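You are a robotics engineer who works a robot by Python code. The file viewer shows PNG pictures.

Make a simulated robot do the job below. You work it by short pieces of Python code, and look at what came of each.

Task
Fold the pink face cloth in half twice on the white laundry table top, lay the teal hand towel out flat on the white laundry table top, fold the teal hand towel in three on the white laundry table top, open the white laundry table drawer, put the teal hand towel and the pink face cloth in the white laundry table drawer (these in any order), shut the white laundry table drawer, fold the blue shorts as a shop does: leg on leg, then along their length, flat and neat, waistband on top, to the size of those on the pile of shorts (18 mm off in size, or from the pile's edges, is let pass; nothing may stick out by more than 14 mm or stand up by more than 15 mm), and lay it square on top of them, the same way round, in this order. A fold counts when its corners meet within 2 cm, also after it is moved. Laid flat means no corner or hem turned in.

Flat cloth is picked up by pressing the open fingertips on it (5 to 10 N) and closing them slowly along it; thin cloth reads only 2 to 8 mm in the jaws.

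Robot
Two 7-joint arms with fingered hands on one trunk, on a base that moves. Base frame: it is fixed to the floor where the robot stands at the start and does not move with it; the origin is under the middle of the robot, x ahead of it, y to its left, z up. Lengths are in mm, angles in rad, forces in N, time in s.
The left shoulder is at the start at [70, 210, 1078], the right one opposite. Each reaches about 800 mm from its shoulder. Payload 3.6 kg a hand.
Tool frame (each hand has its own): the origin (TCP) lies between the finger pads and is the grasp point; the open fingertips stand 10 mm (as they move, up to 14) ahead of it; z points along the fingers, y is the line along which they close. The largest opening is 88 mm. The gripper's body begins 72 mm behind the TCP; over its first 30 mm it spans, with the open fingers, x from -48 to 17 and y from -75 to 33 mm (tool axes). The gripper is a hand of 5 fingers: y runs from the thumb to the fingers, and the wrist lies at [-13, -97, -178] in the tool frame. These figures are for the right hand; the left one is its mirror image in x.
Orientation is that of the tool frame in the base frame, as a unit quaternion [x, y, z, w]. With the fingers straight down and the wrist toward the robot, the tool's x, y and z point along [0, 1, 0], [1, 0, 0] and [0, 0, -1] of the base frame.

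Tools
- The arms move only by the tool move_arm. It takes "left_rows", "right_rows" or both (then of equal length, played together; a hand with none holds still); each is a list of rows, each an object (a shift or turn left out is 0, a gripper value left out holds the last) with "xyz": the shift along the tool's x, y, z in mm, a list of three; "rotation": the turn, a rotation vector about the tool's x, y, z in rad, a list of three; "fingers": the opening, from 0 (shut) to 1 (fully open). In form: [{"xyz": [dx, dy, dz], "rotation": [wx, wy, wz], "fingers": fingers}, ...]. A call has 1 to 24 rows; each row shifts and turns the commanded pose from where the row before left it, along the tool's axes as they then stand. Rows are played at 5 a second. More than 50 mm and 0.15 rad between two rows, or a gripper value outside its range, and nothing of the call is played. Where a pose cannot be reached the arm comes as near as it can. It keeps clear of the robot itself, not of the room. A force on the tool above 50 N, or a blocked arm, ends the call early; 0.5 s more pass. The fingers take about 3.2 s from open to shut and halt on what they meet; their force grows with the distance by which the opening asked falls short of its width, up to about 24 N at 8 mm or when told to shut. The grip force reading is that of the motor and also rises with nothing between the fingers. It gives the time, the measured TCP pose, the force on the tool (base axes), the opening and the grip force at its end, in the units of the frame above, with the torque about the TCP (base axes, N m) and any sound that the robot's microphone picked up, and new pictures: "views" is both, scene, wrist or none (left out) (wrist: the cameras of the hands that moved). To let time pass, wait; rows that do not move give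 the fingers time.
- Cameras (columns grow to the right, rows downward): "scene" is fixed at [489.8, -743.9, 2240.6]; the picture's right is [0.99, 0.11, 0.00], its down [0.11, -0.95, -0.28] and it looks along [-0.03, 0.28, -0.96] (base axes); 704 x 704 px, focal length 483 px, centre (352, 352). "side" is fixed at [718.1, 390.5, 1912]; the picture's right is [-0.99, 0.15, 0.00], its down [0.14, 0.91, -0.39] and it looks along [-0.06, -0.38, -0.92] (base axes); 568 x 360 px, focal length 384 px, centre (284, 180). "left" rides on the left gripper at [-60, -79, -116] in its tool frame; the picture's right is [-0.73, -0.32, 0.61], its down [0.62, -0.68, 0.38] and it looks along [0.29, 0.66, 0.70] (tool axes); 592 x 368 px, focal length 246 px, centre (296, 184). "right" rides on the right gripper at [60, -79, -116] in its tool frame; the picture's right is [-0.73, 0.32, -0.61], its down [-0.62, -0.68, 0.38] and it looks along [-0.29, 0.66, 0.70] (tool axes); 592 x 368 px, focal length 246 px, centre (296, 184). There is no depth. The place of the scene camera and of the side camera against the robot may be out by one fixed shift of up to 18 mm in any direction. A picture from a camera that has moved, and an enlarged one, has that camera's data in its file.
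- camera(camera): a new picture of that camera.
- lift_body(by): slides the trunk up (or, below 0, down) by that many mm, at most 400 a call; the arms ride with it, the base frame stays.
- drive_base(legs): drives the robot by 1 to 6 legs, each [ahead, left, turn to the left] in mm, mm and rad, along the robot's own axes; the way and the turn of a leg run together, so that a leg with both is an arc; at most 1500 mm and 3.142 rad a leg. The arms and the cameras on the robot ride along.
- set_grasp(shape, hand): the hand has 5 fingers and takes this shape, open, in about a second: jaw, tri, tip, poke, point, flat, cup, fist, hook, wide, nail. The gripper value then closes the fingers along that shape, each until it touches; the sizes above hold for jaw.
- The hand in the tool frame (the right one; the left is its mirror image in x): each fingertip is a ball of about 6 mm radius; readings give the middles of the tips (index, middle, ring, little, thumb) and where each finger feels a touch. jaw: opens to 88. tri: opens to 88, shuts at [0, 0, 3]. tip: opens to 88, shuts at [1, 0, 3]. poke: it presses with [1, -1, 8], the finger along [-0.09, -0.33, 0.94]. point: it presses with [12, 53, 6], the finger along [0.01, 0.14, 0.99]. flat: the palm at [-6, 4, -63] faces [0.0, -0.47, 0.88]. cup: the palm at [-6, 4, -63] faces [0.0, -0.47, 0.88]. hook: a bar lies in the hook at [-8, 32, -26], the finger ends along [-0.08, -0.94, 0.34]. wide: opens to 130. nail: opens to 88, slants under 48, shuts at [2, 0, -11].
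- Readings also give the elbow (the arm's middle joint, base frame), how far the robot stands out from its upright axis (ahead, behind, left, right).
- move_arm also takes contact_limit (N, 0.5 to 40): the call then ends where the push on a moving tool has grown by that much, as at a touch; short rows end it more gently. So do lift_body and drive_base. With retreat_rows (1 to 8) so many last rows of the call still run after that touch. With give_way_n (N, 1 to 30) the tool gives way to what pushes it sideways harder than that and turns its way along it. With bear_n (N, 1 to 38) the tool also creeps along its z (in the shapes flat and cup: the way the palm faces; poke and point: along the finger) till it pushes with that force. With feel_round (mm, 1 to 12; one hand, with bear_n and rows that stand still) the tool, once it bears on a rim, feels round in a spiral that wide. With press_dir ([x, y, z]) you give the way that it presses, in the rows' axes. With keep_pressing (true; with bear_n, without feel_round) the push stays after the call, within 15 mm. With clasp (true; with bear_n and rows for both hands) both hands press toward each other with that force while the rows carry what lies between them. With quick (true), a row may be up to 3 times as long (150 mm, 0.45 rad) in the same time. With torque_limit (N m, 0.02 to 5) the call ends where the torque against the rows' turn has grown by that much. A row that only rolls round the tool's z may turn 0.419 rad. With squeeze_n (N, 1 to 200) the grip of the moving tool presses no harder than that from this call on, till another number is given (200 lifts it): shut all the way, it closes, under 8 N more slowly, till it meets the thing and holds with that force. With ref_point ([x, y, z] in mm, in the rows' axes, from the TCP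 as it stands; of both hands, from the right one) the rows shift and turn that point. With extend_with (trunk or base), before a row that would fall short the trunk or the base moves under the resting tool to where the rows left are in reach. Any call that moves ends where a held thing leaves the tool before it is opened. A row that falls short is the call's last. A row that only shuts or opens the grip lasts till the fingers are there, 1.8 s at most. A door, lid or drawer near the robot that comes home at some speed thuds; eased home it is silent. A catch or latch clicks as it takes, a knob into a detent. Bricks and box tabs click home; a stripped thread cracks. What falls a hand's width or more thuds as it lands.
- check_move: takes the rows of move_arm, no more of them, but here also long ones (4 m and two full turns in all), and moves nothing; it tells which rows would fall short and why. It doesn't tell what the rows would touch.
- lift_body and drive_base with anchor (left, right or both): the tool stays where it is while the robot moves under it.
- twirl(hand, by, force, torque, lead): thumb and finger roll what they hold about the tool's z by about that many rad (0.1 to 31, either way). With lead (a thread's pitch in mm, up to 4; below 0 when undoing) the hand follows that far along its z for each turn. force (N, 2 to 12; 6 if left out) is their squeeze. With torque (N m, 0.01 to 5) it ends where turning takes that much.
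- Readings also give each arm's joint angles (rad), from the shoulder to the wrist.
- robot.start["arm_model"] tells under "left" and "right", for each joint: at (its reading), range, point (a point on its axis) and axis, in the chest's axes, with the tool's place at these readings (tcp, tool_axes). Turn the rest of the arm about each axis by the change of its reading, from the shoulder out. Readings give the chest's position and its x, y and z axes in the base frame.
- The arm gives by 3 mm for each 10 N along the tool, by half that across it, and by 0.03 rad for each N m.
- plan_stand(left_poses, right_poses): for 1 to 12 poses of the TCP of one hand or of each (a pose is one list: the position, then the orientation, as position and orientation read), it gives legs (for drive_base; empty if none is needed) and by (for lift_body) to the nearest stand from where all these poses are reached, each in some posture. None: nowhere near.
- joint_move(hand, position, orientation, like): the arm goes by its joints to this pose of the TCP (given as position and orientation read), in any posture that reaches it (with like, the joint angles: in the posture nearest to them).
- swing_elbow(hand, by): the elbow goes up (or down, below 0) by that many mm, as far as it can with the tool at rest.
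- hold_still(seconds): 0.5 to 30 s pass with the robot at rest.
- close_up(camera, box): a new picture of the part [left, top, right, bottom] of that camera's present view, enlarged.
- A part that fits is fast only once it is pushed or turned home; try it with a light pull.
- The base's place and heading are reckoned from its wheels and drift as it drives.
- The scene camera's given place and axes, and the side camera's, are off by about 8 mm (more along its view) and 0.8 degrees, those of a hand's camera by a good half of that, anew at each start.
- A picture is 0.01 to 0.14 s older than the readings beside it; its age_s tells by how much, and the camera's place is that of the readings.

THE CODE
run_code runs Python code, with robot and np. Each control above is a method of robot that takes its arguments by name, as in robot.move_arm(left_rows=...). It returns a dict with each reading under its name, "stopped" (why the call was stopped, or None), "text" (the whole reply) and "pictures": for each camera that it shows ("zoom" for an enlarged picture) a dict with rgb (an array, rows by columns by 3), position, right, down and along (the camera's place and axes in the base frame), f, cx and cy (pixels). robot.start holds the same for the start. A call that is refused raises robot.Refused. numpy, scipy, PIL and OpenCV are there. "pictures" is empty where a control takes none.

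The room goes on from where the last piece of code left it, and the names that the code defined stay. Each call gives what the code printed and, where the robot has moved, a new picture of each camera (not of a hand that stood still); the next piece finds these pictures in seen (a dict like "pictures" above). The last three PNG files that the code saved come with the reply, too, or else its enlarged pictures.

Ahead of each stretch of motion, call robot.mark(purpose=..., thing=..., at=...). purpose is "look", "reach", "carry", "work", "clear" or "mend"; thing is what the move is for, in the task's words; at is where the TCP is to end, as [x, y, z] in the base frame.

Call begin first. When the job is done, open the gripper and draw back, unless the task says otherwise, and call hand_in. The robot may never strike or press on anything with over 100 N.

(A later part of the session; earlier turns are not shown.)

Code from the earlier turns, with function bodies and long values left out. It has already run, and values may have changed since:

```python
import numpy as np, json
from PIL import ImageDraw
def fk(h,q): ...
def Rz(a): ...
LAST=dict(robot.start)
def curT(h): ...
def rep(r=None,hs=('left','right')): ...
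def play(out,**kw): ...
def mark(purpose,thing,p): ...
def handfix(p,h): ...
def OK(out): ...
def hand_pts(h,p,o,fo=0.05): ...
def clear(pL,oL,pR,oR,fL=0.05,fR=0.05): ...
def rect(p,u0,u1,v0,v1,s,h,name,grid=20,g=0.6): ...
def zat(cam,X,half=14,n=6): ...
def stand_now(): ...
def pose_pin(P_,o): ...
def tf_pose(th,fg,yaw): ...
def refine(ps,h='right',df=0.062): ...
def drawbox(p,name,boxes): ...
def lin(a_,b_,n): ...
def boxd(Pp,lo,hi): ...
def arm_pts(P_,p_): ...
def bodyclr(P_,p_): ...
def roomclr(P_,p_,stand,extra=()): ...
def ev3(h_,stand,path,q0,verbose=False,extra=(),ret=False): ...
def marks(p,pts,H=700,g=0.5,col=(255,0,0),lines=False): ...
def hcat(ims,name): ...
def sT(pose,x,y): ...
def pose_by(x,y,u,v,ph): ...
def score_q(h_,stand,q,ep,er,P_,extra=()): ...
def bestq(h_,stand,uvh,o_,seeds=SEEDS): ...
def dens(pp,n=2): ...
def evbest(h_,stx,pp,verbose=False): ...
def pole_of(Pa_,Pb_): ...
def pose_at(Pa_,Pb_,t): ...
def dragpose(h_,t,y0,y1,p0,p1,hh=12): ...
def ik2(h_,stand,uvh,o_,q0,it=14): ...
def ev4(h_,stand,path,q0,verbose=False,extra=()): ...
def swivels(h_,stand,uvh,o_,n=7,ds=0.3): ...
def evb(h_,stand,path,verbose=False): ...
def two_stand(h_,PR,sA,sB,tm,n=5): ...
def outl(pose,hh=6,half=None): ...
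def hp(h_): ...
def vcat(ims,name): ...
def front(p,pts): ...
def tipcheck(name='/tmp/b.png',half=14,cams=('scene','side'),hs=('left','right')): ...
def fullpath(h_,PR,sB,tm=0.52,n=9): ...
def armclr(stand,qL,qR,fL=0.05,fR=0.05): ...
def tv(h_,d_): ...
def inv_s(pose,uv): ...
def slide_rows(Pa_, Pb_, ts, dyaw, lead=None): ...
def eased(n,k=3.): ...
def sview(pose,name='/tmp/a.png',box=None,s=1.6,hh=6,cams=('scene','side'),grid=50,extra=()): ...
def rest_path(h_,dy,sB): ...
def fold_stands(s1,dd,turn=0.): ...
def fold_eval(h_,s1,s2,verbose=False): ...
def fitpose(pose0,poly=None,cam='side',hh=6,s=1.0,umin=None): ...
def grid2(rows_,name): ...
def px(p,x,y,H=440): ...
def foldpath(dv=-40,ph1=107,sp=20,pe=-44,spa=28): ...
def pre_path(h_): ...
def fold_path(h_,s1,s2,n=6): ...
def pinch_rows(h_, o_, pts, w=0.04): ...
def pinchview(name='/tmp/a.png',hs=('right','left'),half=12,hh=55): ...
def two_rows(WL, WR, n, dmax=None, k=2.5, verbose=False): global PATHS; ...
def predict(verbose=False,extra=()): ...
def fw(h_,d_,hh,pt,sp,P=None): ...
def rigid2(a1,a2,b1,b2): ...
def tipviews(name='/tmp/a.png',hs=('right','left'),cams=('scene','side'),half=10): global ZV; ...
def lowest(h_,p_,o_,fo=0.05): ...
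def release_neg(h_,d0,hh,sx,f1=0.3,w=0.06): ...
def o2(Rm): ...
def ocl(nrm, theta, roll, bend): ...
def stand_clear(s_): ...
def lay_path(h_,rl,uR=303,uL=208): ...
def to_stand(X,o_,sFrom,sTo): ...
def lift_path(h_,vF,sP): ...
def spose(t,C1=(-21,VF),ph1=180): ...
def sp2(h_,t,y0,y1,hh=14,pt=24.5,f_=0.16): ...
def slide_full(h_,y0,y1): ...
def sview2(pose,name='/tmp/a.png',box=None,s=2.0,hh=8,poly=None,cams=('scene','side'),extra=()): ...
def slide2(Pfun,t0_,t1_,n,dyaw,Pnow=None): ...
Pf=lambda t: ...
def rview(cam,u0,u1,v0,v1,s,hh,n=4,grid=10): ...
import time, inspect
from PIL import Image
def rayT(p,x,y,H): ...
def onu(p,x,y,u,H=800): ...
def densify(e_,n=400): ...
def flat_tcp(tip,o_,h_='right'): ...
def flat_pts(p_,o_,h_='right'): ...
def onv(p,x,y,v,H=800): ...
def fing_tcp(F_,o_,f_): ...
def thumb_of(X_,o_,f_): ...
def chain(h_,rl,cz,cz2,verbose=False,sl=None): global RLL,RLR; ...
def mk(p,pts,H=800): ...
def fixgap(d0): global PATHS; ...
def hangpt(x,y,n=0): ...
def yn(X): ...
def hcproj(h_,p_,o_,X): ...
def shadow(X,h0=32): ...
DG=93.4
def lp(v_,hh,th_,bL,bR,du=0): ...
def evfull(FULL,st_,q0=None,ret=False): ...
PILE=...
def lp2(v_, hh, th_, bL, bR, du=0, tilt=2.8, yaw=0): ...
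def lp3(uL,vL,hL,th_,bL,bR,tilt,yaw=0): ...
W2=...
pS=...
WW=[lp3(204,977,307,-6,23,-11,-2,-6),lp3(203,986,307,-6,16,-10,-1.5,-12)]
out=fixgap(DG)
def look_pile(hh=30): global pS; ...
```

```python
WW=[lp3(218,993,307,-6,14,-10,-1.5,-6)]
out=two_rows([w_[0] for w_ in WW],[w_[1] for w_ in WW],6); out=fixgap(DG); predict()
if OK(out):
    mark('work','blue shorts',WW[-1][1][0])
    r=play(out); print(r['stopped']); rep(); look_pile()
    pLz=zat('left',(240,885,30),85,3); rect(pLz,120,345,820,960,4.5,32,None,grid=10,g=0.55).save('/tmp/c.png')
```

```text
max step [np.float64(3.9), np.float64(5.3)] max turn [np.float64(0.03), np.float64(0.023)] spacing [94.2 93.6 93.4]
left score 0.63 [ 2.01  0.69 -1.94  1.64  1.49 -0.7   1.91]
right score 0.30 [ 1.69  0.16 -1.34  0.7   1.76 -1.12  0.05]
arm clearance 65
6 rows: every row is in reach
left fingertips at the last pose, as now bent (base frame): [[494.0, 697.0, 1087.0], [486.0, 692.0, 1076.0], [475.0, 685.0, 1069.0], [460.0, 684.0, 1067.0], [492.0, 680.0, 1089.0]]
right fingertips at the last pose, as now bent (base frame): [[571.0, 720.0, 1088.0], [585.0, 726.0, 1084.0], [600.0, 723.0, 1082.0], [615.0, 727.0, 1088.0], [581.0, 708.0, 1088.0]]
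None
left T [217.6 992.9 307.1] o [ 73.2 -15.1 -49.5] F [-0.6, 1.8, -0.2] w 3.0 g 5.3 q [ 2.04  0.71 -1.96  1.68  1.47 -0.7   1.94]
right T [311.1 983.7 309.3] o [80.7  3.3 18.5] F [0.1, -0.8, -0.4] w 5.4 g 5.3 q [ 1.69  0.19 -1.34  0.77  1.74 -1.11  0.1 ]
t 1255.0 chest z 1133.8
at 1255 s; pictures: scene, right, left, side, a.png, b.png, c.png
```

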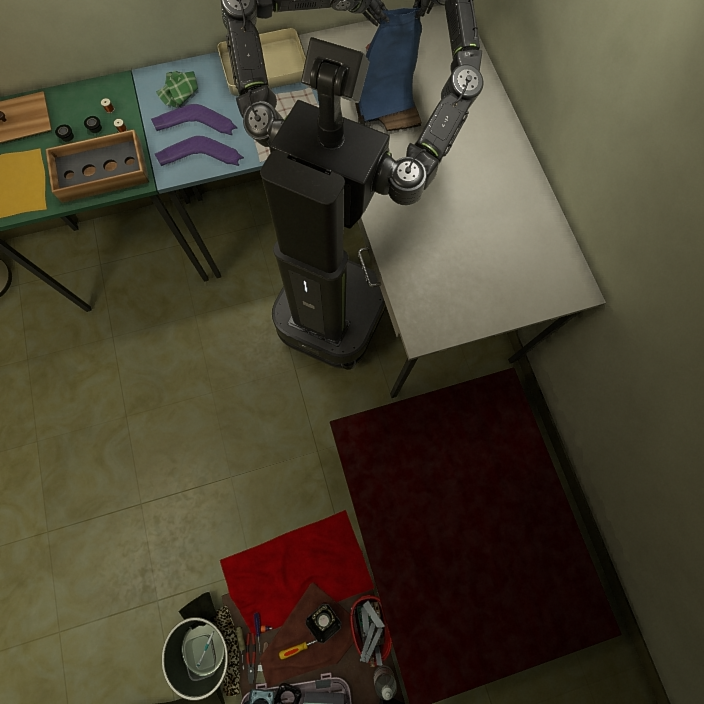

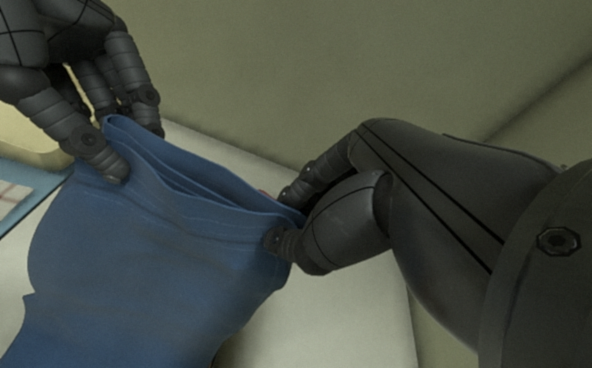

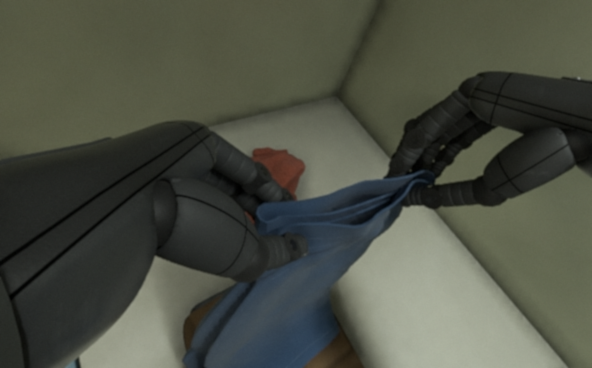

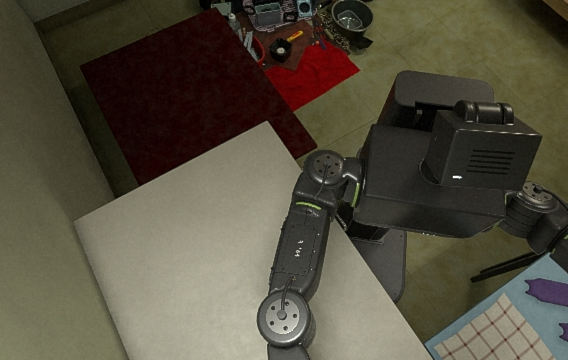

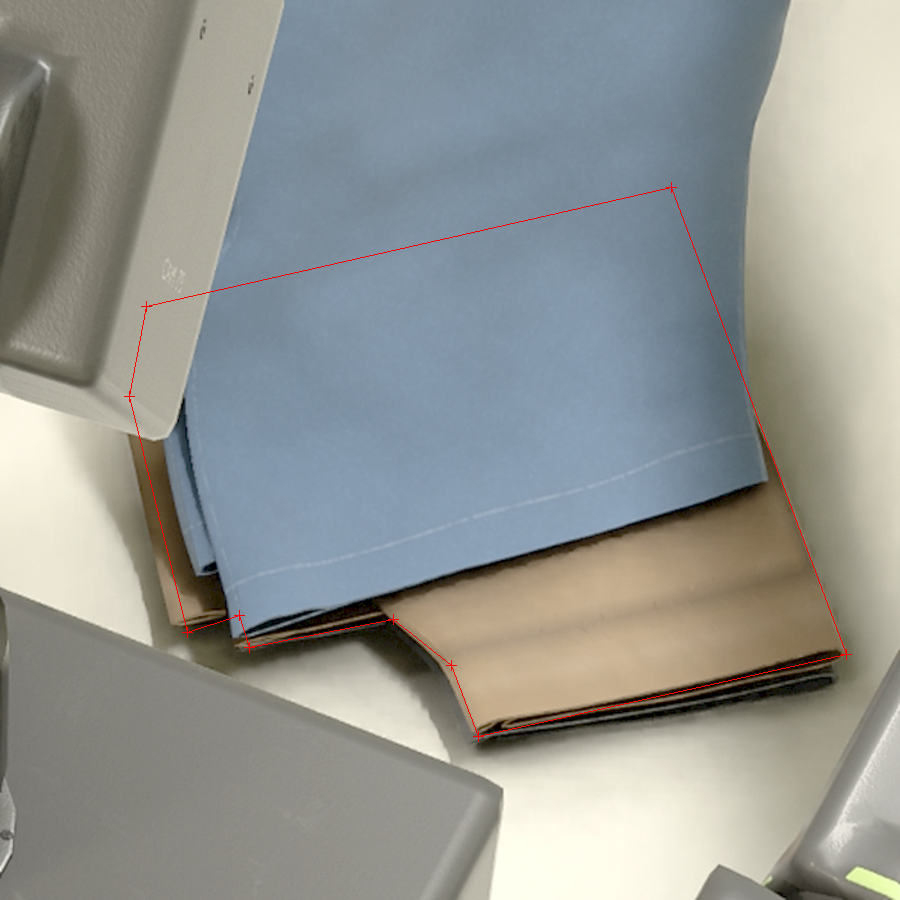

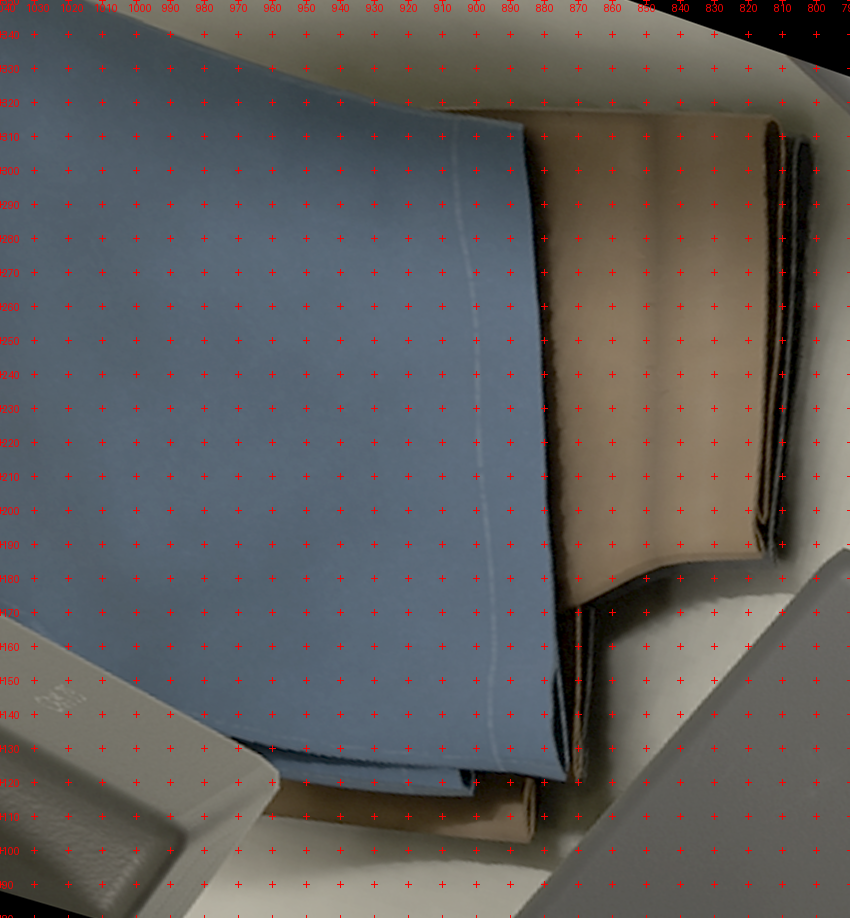

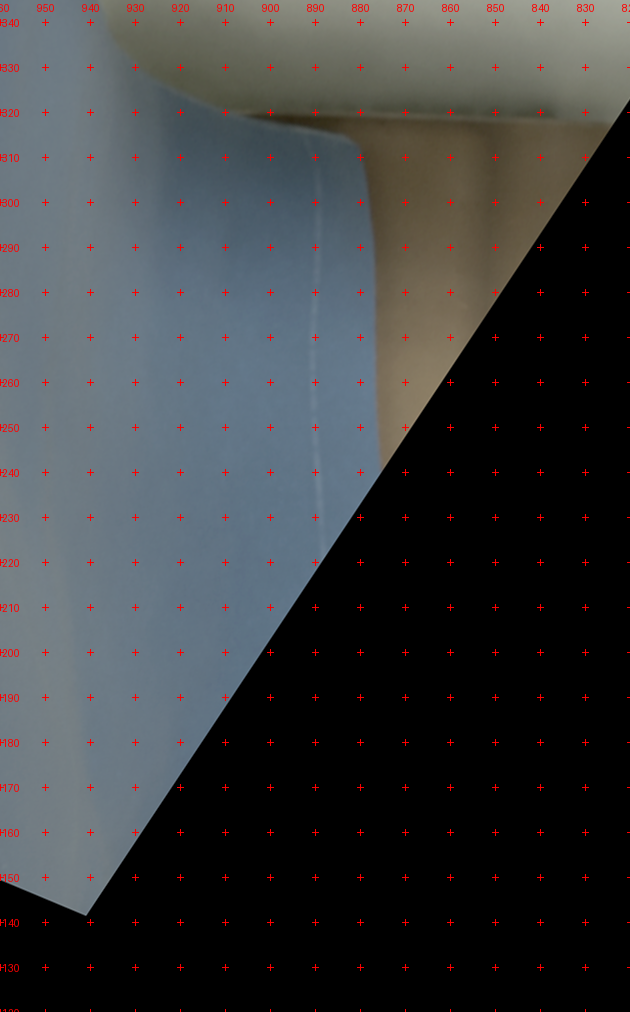

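```python
from scipy.optimize import minimize
def rod_sim(path,Lr=320.,c_=25.,mu=0.6,N=46,sub=7,state=None):
    ds=Lr/N; EI=c_**3; kc=3.0; kt=3.0
    def floor(v): return 4+ (24+6*np.clip((v-850)/60,0,1))/(1+np.exp((v-1013)/2.5))
    def pos(ph,p0): return p0[0]+np.r_[0,np.cumsum(ds*np.cos(ph))],p0[1]+np.r_[0,np.cumsum(ds*np.sin(ph))]
    if state is None:
        ph=np.radians(np.r_[np.linspace(-96,-105,N-13),np.linspace(-110,-180,9),[-180]*4]); anc=pos(ph,path[0][:2])[0]; cap=np.zeros(N+1)
    else: ph,anc,cap=[x.copy() for x in state]
    pts=[np.array(path[0],float)]*3
    for a_,b_ in zip(path[:-1],path[1:]): pts+=[np.array(a_)+(np.array(b_)-np.array(a_))*t for t in np.arange(1,sub+1)/sub]
    log=[]
    for p0 in pts:
        vv,hh_=pos(ph,p0[:2]); tip=int(np.argmax(vv)); up=(np.arange(N+1)<tip-3)&(ph[min(N-1,max(0,tip-4))]>np.radians(-60))
        fl=floor(vv)+np.where(up,11/(1+np.exp(-(vv-vv[-1])/4))/(1+np.exp((vv-vv[tip]+20)/4)),0)
        def En(x):
            v,h=pos(x,p0[:2]); d=np.diff(np.r_[np.radians(p0[2]),x]); pen=np.maximum(0,fl-h); s=v-anc; lim=np.maximum(cap,1e-6)/kt
            E_=EI/(2*ds)*(d@d)+ds*h.sum()+0.5*kc*ds*(pen@pen)+np.where(abs(s)<lim,0.5*kt*s*s,cap*(abs(s)-lim/2)).sum()
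            gh=ds-kc*ds*pen; gv=np.clip(kt*s,-cap,cap); Gh=np.cumsum(gh[::-1])[::-1][1:]; Gv=np.cumsum(gv[::-1])[::-1][1:]
            g=EI/ds*(d-np.r_[d[1:],0])+ds*(Gh*np.cos(x)-Gv*np.sin(x)); return E_,g
        for it in range(2):
            ph=minimize(En,ph,jac=True,method='L-BFGS-B',options={'maxiter':400}).x
            v,h=pos(ph,p0[:2]); cap=0.5*cap+0.5*mu*kc*ds*np.maximum(0,fl-h)
        anc=v-np.clip(v-anc,-cap/kt,cap/kt); log.append((p0,v,h))
    return log,(ph,anc,cap)
lg0,st0=rod_sim([(940,307,-96),(993,307,-96)],sub=10); print('hem after drag',lg0[-1][1][-1].round(1))
import matplotlib; matplotlib.use('Agg')
```

```text
hem after drag 893.3
Traceback (most recent call last):
  File "code660", line 26, in <module>
    import matplotlib; matplotlib.use('Agg')
    ^^^^^^^^^^^^^^^^^
ModuleNotFoundError: No module named 'matplotlib'
at 1255 s; pictures: none, as the robot has not moved
```

```python
def drawlog(lg,name,every=7):
    im=Image.new('RGB',(1100,900),'white'); d=ImageDraw.Draw(im); f_=lambda v,h:((v-780)*3,880-h*2.7)
    d.line([f_(818,2),f_(818,22),f_(850,24),f_(910,30),f_(1011,30),f_(1011,2),f_(1130,2)],fill=(150,100,50),width=2)
    for p0,v,h in lg[2::every]: d.line([f_(a_,b_) for a_,b_ in zip(v,h)],fill=(0,0,200))
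    return im
lg0,st0=rod_sim([(940,307,-96),(993,307,-96)],sub=10,mu=0.75); print('hem after drag',lg0[-1][1][-1].round(1))
PA=[(993,307,-96),(1005,250,-90),(1003,200,-80),(955,150,-68),(890,95,-53),(836,52,-40)]
PB=[(993,307,-96),(1002,255,-90),(985,210,-76),(935,163,-62),(883,113,-50),(850,76,-42),(834,54,-38)]
PC=[(993,307,-96),(998,260,-90),(975,218,-72),(920,178,-58),(870,128,-48),(843,84,-42),(834,54,-38)]
ims=[]
for nm,P_ in (('A',PA),('B',PB),('C',PC)):
    lg,st1=rod_sim(P_,state=st0,mu=0.75)
    print(nm,'hem',[round(l_[1][-1]) for l_ in lg[2::7]],'tip',[round(l_[1].max()) for l_ in lg[2::7]],'top at end %.0f'%lg[-1][2][15:].max())
    ims.append(drawlog(lg,'').resize((640,524),Image.LANCZOS))
hcat(ims,'/tmp/a.png')
```

```text
hem after drag 890.1
A hem [890, 889, 889, 888, 889, 889] tip [993, 1010, 1041, 1044, 1032, 1014] top at end 56
B hem [890, 889, 889, 889, 889, 889, 889] tip [993, 1006, 1032, 1035, 1020, 1017, 1013] top at end 57
C hem [890, 889, 889, 889, 889, 889, 889] tip [993, 1001, 1024, 1021, 1006, 1007, 1008] top at end 57
at 1255 s; pictures: a.png
```

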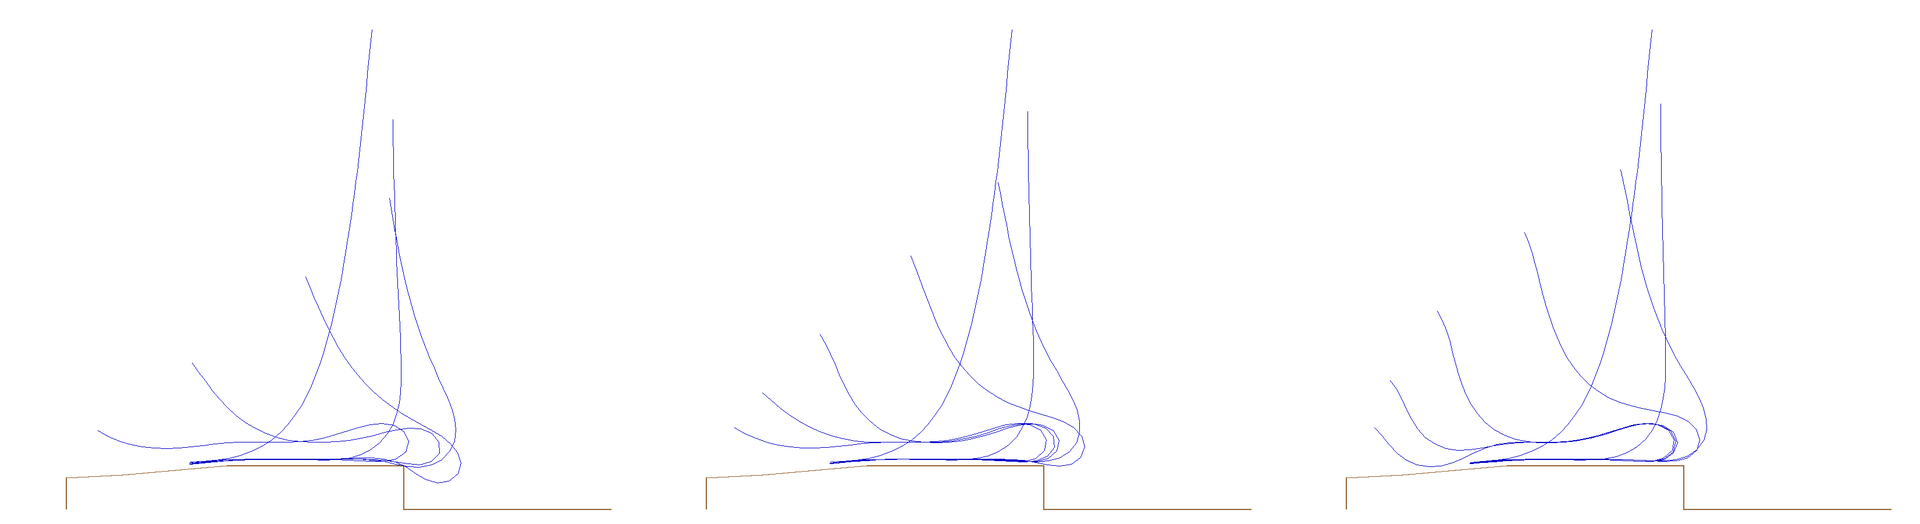

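```python
PD=[(993,307,-96),(1000,258,-90),(980,214,-74),(927,170,-62),(876,120,-52),(845,80,-44),(829,54,-36)]
lg,st1=rod_sim(PD,state=st0,mu=0.75); print('hem',[round(l_[1][-1]) for l_ in lg[2::7]],'tip',[round(l_[1].max()) for l_ in lg[2::7]])
print('angle 20 mm from pinch',[round(np.degrees(np.arctan2(l_[2][4]-l_[2][2],l_[1][4]-l_[1][2]))+90) for l_ in lg[2::7]])
drawlog(lg,'').save('/tmp/a.png')
sN=np.array(stand_now())
def laypts(pl,pr,uL=(213,210,210,211,212,212)):
    # pl, pr: pitch of each hand about the waistband axis
    VH=[(1000,258),(980,214),(927,170),(876,120),(845,80),(829,54)]; TH_=[0,10,22,32,55,80]; YW=[-3,0,0,0,0,0]
    return [lp3(u_,v_,hh,th_,th_-a_,th_-b_,-1,y_) for (v_,hh),th_,a_,b_,u_,y_ in zip(VH,TH_,pl,pr,uL,YW)]
PR=(12,20,28,36,45,52)
for cz in (1133,1200,1250,1283):
    stl=[(*sN[:3],z_) for z_ in np.linspace(sN[3],cz,6)]; q0={}
    for h_ in ('left','right'): q0[h_]=ev4(h_,stl,[curT(h_)]*6,LAST[h_+'_joint angles'])[1][-1]
    s1,qs=ev4('right',stl[-1],dens([curT('right')]+[w_[1] for w_ in laypts(PR,PR)],3),q0['right']); print(cz,'right',round(s1,2),qs[-1].round(2))
    for pl in [(-10,0,15,30,42,50),(-10,-5,0,5,20,35),(-5,10,30,48,56,60),(-10,0,10,20,30,42)]:
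        s1,qs=ev4('left',stl[-1],dens([curT('left')]+[w_[0] for w_ in laypts(pl,PR)],3),q0['left']); print('    left',pl,round(s1,2),qs[-1].round(2))
```

```text
hem [890, 889, 889, 889, 889, 889, 889] tip [993, 1003, 1028, 1028, 1013, 1013, 1010]
angle 20 mm from pinch [-5, 1, 10, 15, 17, 42, 70]
1133 right 0.29 [ 0.4   0.56 -0.54  1.42  2.27 -0.69 -1.55]
    left (-10, 0, 15, 30, 42, 50) -2.4 [ 0.42  0.32 -1.24  1.82 -1.03 -1.16  1.61]
    left (-10, -5, 0, 5, 20, 35) -1.31 [ 1.6   0.07 -2.39  1.94  0.05 -1.41  2.51]
    left (-5, 10, 30, 48, 56, 60) -4.59 [ 0.3   0.26 -1.15  1.71 -1.38 -1.07  1.77]
    left (-10, 0, 10, 20, 30, 42) -1.35 [ 0.69  0.39 -1.47  1.89 -0.7  -1.35  1.66]
1200 right 0.41 [ 0.38  0.43 -0.48  1.16  2.3  -0.83 -1.77]
    left (-10, 0, 15, 30, 42, 50) -0.84 [ 0.43  0.3  -1.35  1.59 -1.14 -1.16  1.86]
    left (-10, -5, 0, 5, 20, 35) -0.14 [ 1.    0.32 -1.91  1.74 -0.44 -1.41  2.04]
    left (-5, 10, 30, 48, 56, 60) -1.52 [ 0.25  0.2  -1.14  1.45 -1.57 -1.05  2.03]
    left (-10, 0, 10, 20, 30, 42) -0.35 [ 0.55  0.34 -1.44  1.68 -0.87 -1.21  1.78]
1250 right 0.43 [ 0.42  0.33 -0.45  0.89  2.32 -0.96 -1.96]
    left (-10, 0, 15, 30, 42, 50) -0.16 [ 0.44  0.25 -1.42  1.38 -1.21 -1.16  2.05]
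    left (-10, -5, 0, 5, 20, 35) 0.07 [ 0.88  0.29 -1.89  1.56 -0.55 -1.34  2.09]
    left (-5, 10, 30, 48, 56, 60) -0.54 [ 0.25  0.13 -1.14  1.2  -1.7  -1.07  2.23]
    left (-10, 0, 10, 20, 30, 42) 0.03 [ 0.57  0.3  -1.54  1.49 -0.93 -1.2   1.97]
1283 right 0.22 [ 0.5   0.25 -0.44  0.62  2.35 -1.08 -2.11]
    left (-10, 0, 15, 30, 42, 50) 0.03 [ 0.44  0.19 -1.46  1.22 -1.26 -1.17  2.18]
    left (-10, -5, 0, 5, 20, 35) 0.11 [ 0.84  0.24 -1.93  1.43 -0.59 -1.3   2.18]
    left (-5, 10, 30, 48, 56, 60) -0.16 [ 0.25  0.05 -1.13  1.   -1.8  -1.1   2.38]
    left (-10, 0, 10, 20, 30, 42) 0.09 [ 0.58  0.25 -1.62  1.34 -0.95 -1.2   2.1 ]
at 1255 s; pictures: a.png
```

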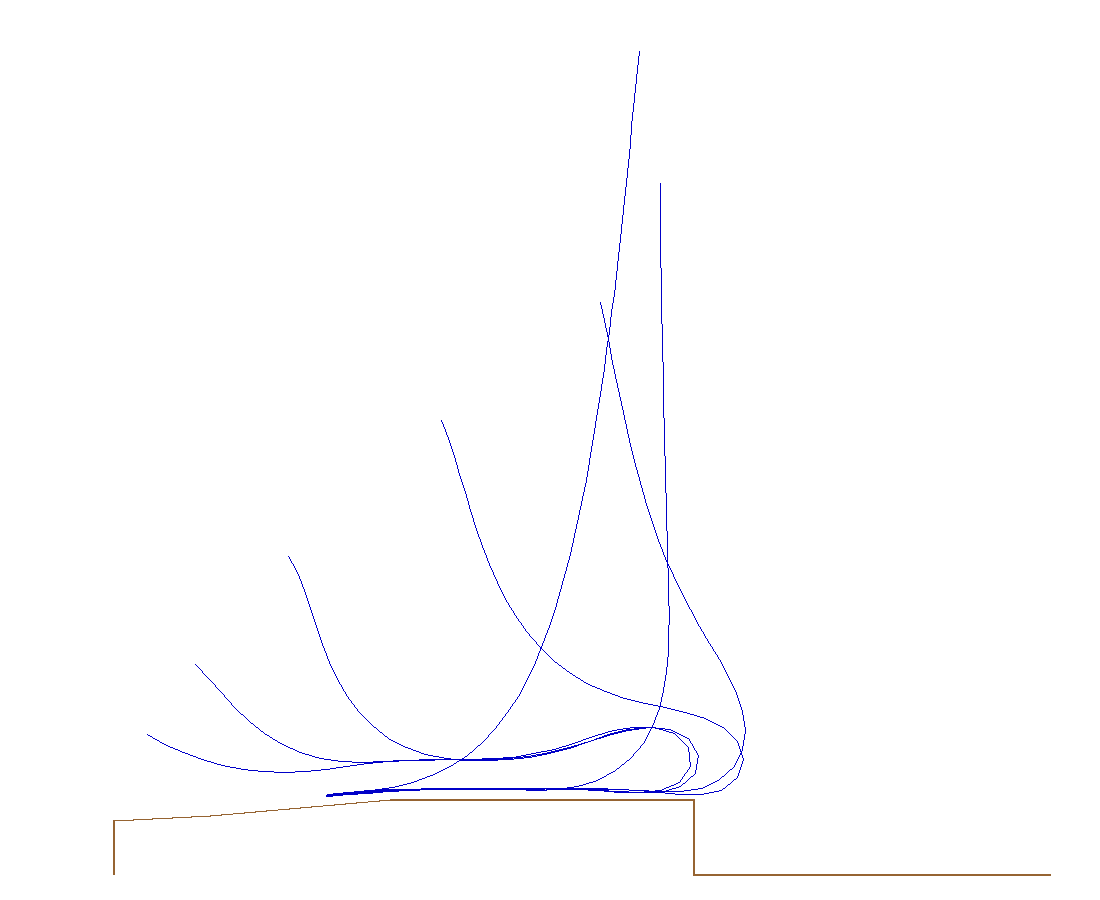

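```python
st_=stand_now()
PL=(-10,0,12,24,36,46)
LP=laypts(PL,PR)
for w_ in [(curT('left'),)]+LP:
    res_=[]
    for q in swivels('left',st_,*w_[0],n=12,ds=0.25):
        p_,Rm,P_,A_=fk('left',q); res_.append((round(float(P_[3][2])),round(score_q('left',st_,q,0,0,np.array(P_)),2),q.round(1).tolist()))
    res_=sorted(set((a_,b_,tuple(c_)) for a_,b_,c_ in res_ if b_>0.02))
    print(np.round(w_[0][0]),np.round(w_[0][1]),[(a_,b_) for a_,b_,c_ in res_][::2]); 
    if res_: print('      lowest',res_[0],'highest',res_[-1])
```

```text
[218. 993. 307.] [ 73. -15. -50.] [(-60, np.float64(0.12)), (-8, np.float64(0.31)), (44, np.float64(0.51)), (96, np.float64(0.65)), (146, np.float64(0.32)), (186, np.float64(0.06))]
      lowest (-60, np.float64(0.12), (1.3, 0.6, -0.9, 1.6, 1.0, -1.3, 1.7)) highest (186, np.float64(0.06), (2.4, 0.5, -2.5, 1.6, 1.9, -0.3, 1.8))
[ 213. 1000.  258.] [ 80.  -7. -47.] [(-111, np.float64(0.09)), (-56, np.float64(0.25)), (0, np.float64(0.41)), (55, np.float64(0.58)), (110, np.float64(0.41)), (161, np.float64(0.11))]
      lowest (-111, np.float64(0.09), (1.1, 0.6, -0.8, 1.8, 0.7, -1.3, 1.7)) highest (161, np.float64(0.11), (2.3, 0.5, -2.5, 1.8, 1.0, -0.5, 2.6))
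[210. 980. 214.] [ 83.   3. -46.] [(-189, np.float64(0.03)), (-135, np.float64(0.11)), (-76, np.float64(0.21)), (-17, np.float64(0.32)), (42, np.float64(0.43)), (101, np.float64(0.22))]
      lowest (-189, np.float64(0.03), (0.8, 0.4, -0.6, 1.9, 0.3, -1.4, 1.6)) highest (128, np.float64(0.08), (2.1, 0.5, -2.4, 1.9, 0.6, -0.8, 2.9))
[210. 927. 170.] [ 82.  15. -45.] [(-280, 0.03), (-264, np.float64(0.11)), (-223, np.float64(0.07)), (-167, np.float64(0.05)), (-106, np.float64(0.06)), (-43, np.float64(0.09)), (22, np.float64(0.14))]
      lowest (-280, 0.03, (0.3, -0.1, -0.4, 2.0, -0.3, -1.2, 1.1)) highest (55, np.float64(0.14), (1.8, 0.5, -2.2, 2.0, 0.3, -1.2, 2.9))
[211. 876. 120.] [ 83.  26. -44.] [(-300, 0.05), (-291, np.float64(0.28)), (-258, np.float64(0.12))]
      lowest (-300, 0.05, (0.1, -0.1, -0.5, 2.0, -0.7, -0.9, 1.2)) highest (-235, np.float64(0.05), (0.6, 0.4, -1.1, 2.0, -0.5, -1.4, 1.9))
[212. 845.  80.] [ 72.  40. -33.] [(-306, 0.17), (-295, 0.42), (-265, np.float64(0.22)), (-221, np.float64(0.03))]
      lowest (-306, 0.17, (0.0, -0.0, -0.6, 1.9, -0.9, -0.7, 1.3)) highest (-221, np.float64(0.03), (0.7, 0.4, -1.4, 1.9, -0.7, -1.4, 1.9))
[212. 829.  54.] [ 52.  49. -11.] [(-307, 0.22), (-304, 0.35), (-283, 0.16), (-247, np.float64(0.15))]
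      lowest (-307, 0.22, (-0.0, 0.0, -0.7, 1.9, -1.1, -0.7, 1.2)) highest (-225, np.float64(0.05), (0.7, 0.4, -1.5, 1.9, -0.8, -1.4, 1.7))
at 1255 s; pictures: none, as the robot has not moved
```

```python
def swing_sim(h_,st_,pose,q,ztarget):
    worst=9
    for j in range(80):
        p_,Rm,P_,A_=fk(h_,q)
        if abs(P_[3][2]-ztarget)<6: break
        J=np.r_[np.cross(A_,p_-P_).T/300,A_.T]; nv=np.linalg.svd(J)[2][-1]
        dz=fk(h_,q+1e-3*nv)[2][3][2]-P_[3][2]; nv=nv*np.sign(dz)*np.sign(ztarget-P_[3][2])
        q,ep,er,P_=ik2(h_,st_,*pose,q+0.06*nv,it=4); worst=min(worst,score_q(h_,st_,q,ep,er,P_))
    return worst,q,fk(h_,q)[2][3]
def L3(v_,hh,th_,pl,pr,uL=210,yw=0): return lp3(uL,v_,hh,th_,th_-pl,th_-pr,-1,yw)
for (vm,hm,pm) in [(980,214,0),(955,190,0),(955,190,6),(927,170,0),(927,170,-6)]:
    A1=[L3(1000,258,0,-10,12,213,-3),L3(980,214,10,-4 if vm<980 else pm,20)]+([L3(vm,hm,16,pm,24)] if vm<980 else [])
    s0,qs=ev4('left',st_,dens([curT('left')]+[w_[0] for w_ in A1],3),LAST['left_joint angles'])
    for zt in (-180,-230,-265):
        s1,q,el=swing_sim('left',st_,A1[-1][0],qs[-1],zt)
        A2=([L3(927,170,22,10,28)] if vm>927 else [])+[L3(876,120,32,22,36,211),L3(845,80,55,35,45,212),L3(829,54,80,46,52,212)]
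        s2,q2=ev4('left',st_,dens([A1[-1][0]]+[w_[0] for w_ in A2],4),q)
        elT=np.r_[Rz(st_[2])[:2,:2]@el[:2]+st_[:2],el[2]+st_[3]-780]
        print((vm,hm,pm),zt,np.round([s0,s1,s2],2),'elbow T',elT.round(0),q2[-1].round(2))
```

```text
(980, 214, 0) -180 [0.36 0.05 0.04] elbow T [-192.  901.  176.] [ 0.4   0.32 -1.18  1.86 -0.94 -1.14  1.52]
(980, 214, 0) -230 [ 0.36 -0.17 -0.09] elbow T [-150.  839.  128.] [ 0.26  0.25 -1.02  1.86 -1.   -1.01  1.42]
(980, 214, 0) -265 [ 0.36 -0.27 -0.26] elbow T [-103.  776.  112.] [-0.05 -0.03 -0.66  1.86 -1.11 -0.63  1.13]
(955, 190, 0) -180 [0.35 0.11 0.04] elbow T [-207.  902.  173.] [ 0.39  0.32 -1.18  1.86 -0.94 -1.13  1.52]
(955, 190, 0) -230 [0.35 0.04 0.06] elbow T [-179.  852.  127.] [ 0.3   0.27 -1.07  1.86 -0.99 -1.04  1.45]
(955, 190, 0) -265 [ 0.35  0.01 -0.07] elbow T [-110.  748.   96.] [-0.05 -0.03 -0.66  1.86 -1.11 -0.63  1.13]
(955, 190, 6) -180 [0.28 0.07 0.04] elbow T [-206.  905.  177.] [ 0.39  0.32 -1.18  1.86 -0.94 -1.13  1.52]
(955, 190, 6) -230 [0.28 0.05 0.05] elbow T [-183.  855.  128.] [ 0.26  0.25 -1.03  1.86 -1.   -1.01  1.42]
(955, 190, 6) -265 [ 0.28  0.05 -0.03] elbow T [-144.  783.   95.] [-0.05 -0.02 -0.66  1.86 -1.11 -0.63  1.13]
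(927, 170, 0) -180 [0.28 0.1  0.06] elbow T [-212.  905.  176.] [ 0.4   0.32 -1.19  1.86 -0.94 -1.14  1.52]
(927, 170, 0) -230 [0.28 0.05 0.06] elbow T [-193.  855.  126.] [ 0.33  0.29 -1.1   1.86 -0.97 -1.07  1.47]
(927, 170, 0) -265 [0.28 0.03 0.03] elbow T [-161.  791.   92.] [ 0.13  0.16 -0.88  1.86 -1.05 -0.87  1.32]
(927, 170, -6) -180 [0.36 0.15 0.07] elbow T [-215.  908.  180.] [ 0.4   0.32 -1.19  1.86 -0.94 -1.14  1.53]
(927, 170, -6) -230 [0.36 0.06 0.09] elbow T [-193.  860.  130.] [ 0.35  0.3  -1.13  1.86 -0.96 -1.09  1.49]
(927, 170, -6) -265 [0.36 0.   0.01] elbow T [-152.  790.   95.] [ 0.17  0.19 -0.92  1.86 -1.04 -0.91  1.35]
at 1255 s; pictures: none, as the robot has not moved
```

```python
WW=[L3(1000,258,0,-10,10,213,-3),L3(980,214,10,-2,18,210),L3(940,179,19,8,25,210)]
out=two_rows([w_[0] for w_ in WW],[w_[1] for w_ in WW],16); out=fixgap(DG); predict()
if OK(out):
    mark('work','blue shorts',WW[-1][1][0])
    r=play(out); print(r['stopped']); rep()
    pS=zat('scene',(220,940,60),50,4); marks(pS,PILE,H=900,lines=True).save('/tmp/a.png')
    pRh=handfix(robot.camera(camera='right')['pictures']['right'],'right'); pLh=handfix(robot.camera(camera='left')['pictures']['left'],'left')
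    marks(pRh,PILE,H=736,lines=True).save('/tmp/b.png'); marks(pLh,PILE,H=736,lines=True).save('/tmp/c.png')
```

```text
max step [np.float64(11.2), np.float64(11.2)] max turn [np.float64(0.04), np.float64(0.037)] spacing [93.9 93.4 93.4]
left score 0.26 [ 1.78  0.56 -2.08  2.    0.33 -1.15  2.75]
right score 0.30 [ 1.25  0.55 -1.25  1.32  1.72 -0.58 -0.15]
arm clearance 65
16 rows: every row is in reach
left fingertips at the last pose, as now bent (base frame): [[507.0, 645.0, 962.0], [497.0, 644.0, 951.0], [486.0, 638.0, 943.0], [471.0, 635.0, 943.0], [507.0, 629.0, 956.0]]
right fingertips at the last pose, as now bent (base frame): [[581.0, 675.0, 962.0], [593.0, 684.0, 959.0], [608.0, 684.0, 955.0], [623.0, 689.0, 960.0], [592.0, 666.0, 956.0]]
None
left T [210.6 940.5 179.3] o [ 81.8  10.9 -44.9] F [-1.0, 1.6, 0.0] w 3.0 g 5.2 q [ 1.68  0.62 -1.96  2.03  0.3  -1.19  2.65]
right T [303.9 938.5 181.1] o [88.2 24.6 19.8] F [0.4, 0.2, -0.3] w 5.4 g 5.1 q [ 1.26  0.56 -1.27  1.36  1.72 -0.56 -0.13]
t 1259.5 chest z 1137.0
at 1260 s; pictures: scene, right, left, side, a.png, b.png, c.png
```

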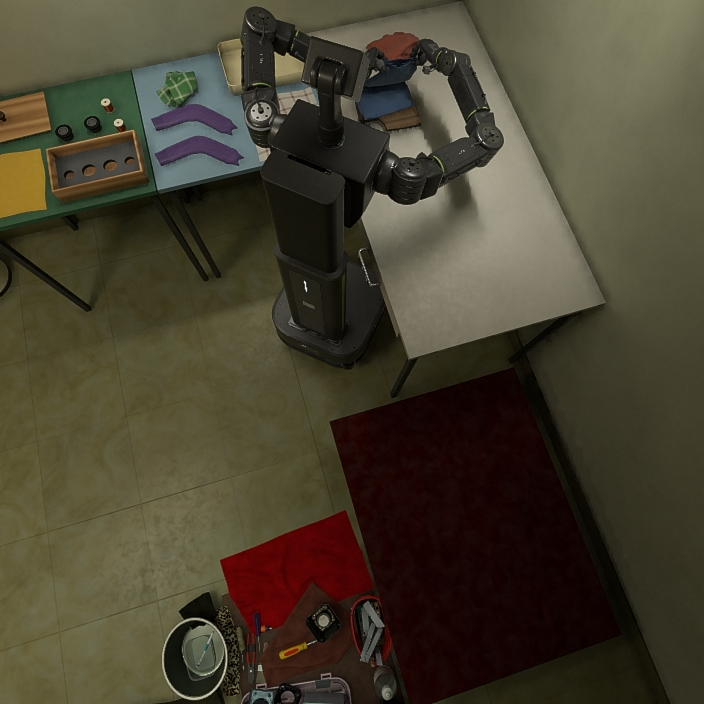

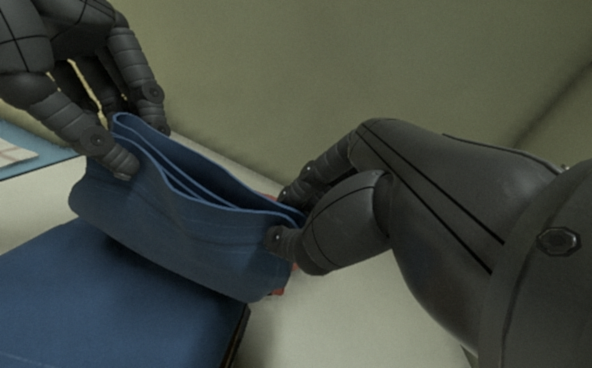

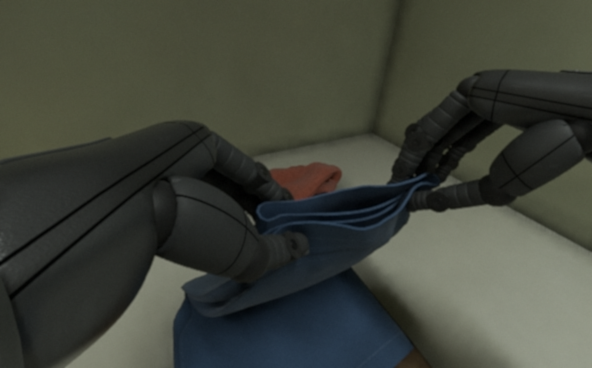

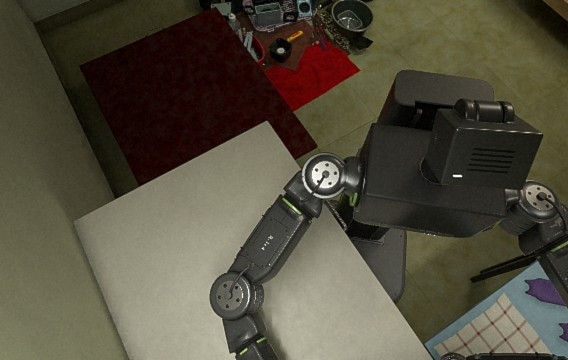

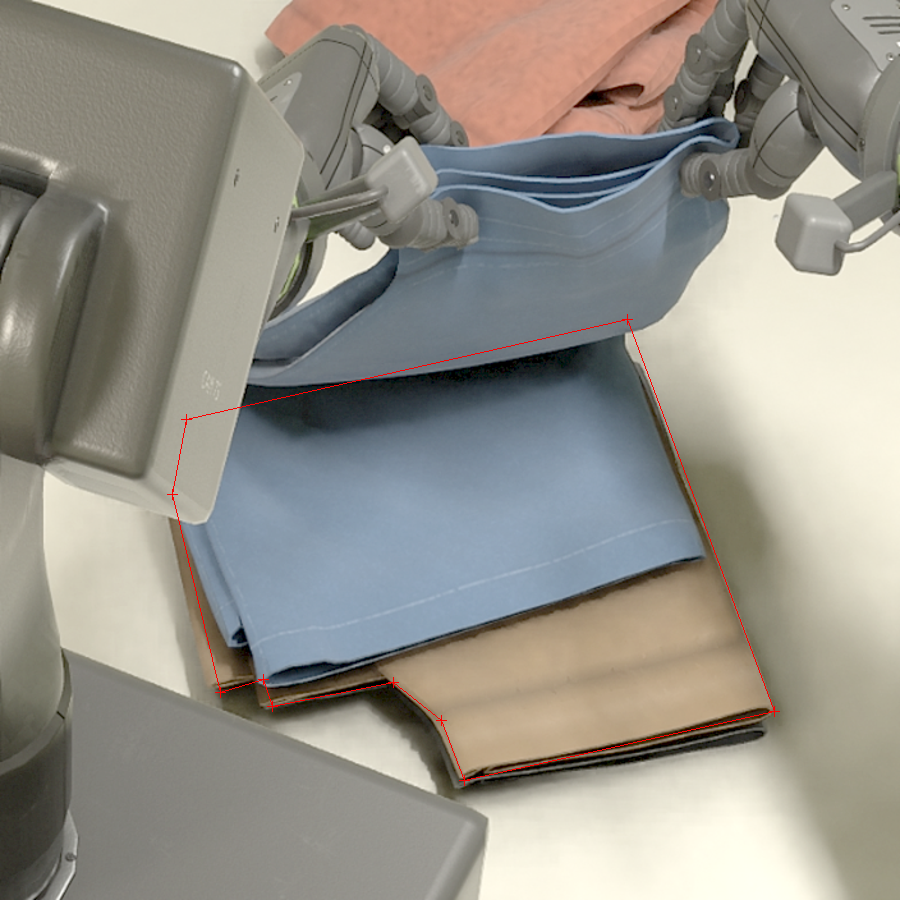

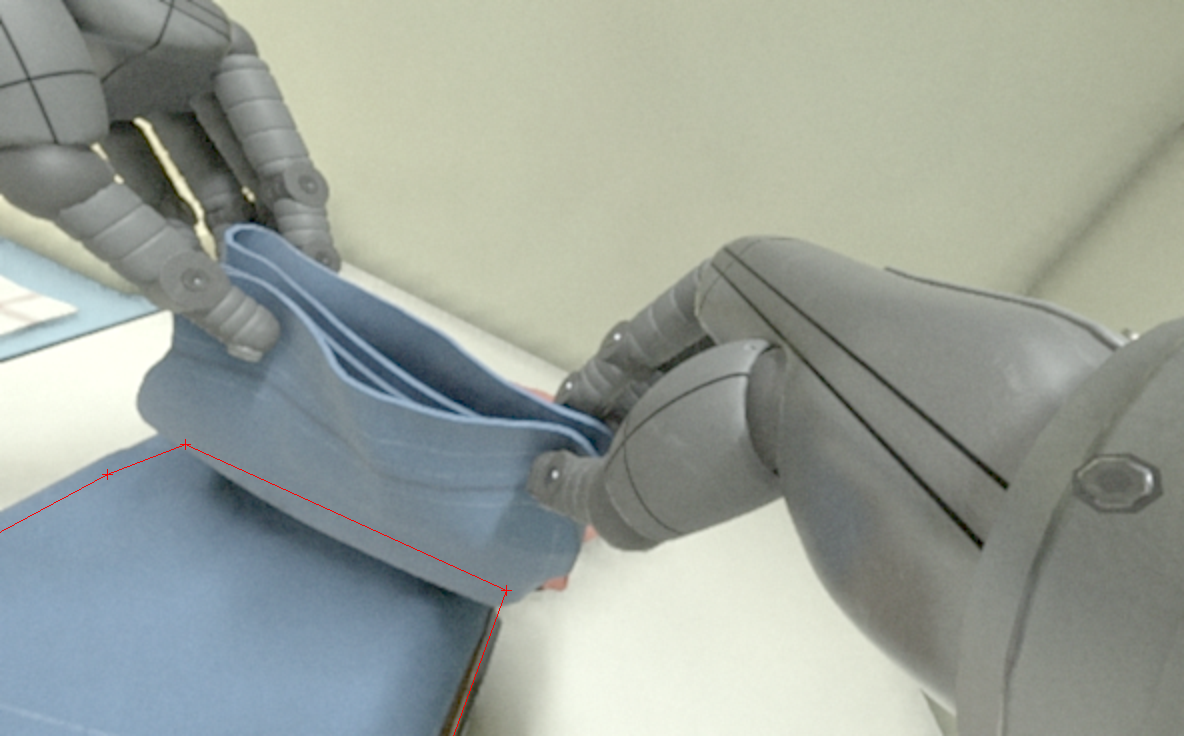

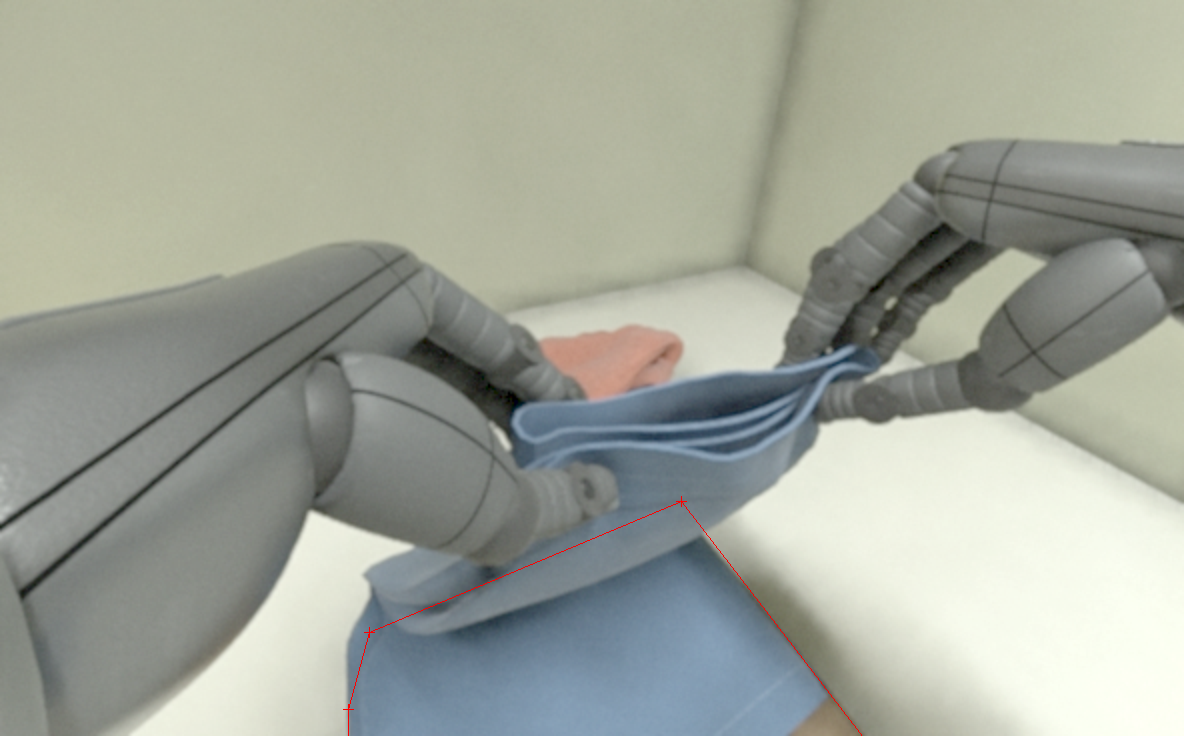

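```python
rect(pS,80,350,790,1040,3.4,32,None,grid=10,g=0.55).save('/tmp/a.png')
sN=np.array(stand_now())
DG=94.5
for cz in (1260,1285,1305):
    stl=[(*sN[:3],z_) for z_ in np.linspace(sN[3],cz,6)]; q0={}; sc=[]
    A2=[L3(905,148,26,16,30,211),L3(876,120,32,22,34,211),L3(845,80,55,33,43,211),L3(829,52,80,44,50,211)]
    for j,h_ in enumerate(('left','right')):
        s0,qs=ev4(h_,stl,[curT(h_)]*6,LAST[h_+'_joint angles'])
        rel=(np.array(A2[-1][j][0])+[0,-45,0],A2[-1][j][1])
        s1,qs=ev4(h_,stl[-1],dens([curT(h_)]+[w_[j] for w_ in A2],3),qs[-1]); s2,q2=ev4(h_,stl[-1],lin(A2[-1][j],rel,3),qs[-1]); print(cz,h_,np.round([s0,s1,s2],2),qs[-1].round(2))
print([(p_[0].round(1),np.round(p_[1],1)) for p_ in A2[-1]])
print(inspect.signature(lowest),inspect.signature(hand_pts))
```

```text
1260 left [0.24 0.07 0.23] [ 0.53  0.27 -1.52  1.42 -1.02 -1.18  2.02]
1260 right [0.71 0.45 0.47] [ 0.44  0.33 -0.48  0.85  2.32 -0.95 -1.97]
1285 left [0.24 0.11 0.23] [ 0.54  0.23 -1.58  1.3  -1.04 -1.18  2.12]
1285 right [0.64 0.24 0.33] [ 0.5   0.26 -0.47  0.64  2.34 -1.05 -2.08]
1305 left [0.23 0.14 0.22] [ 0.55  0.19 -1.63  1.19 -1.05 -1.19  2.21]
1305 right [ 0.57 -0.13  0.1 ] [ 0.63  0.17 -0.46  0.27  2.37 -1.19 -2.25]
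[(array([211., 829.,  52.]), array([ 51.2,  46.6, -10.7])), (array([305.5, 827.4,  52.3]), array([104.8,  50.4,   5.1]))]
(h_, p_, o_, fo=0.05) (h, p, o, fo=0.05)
at 1260 s; pictures: a.png
```

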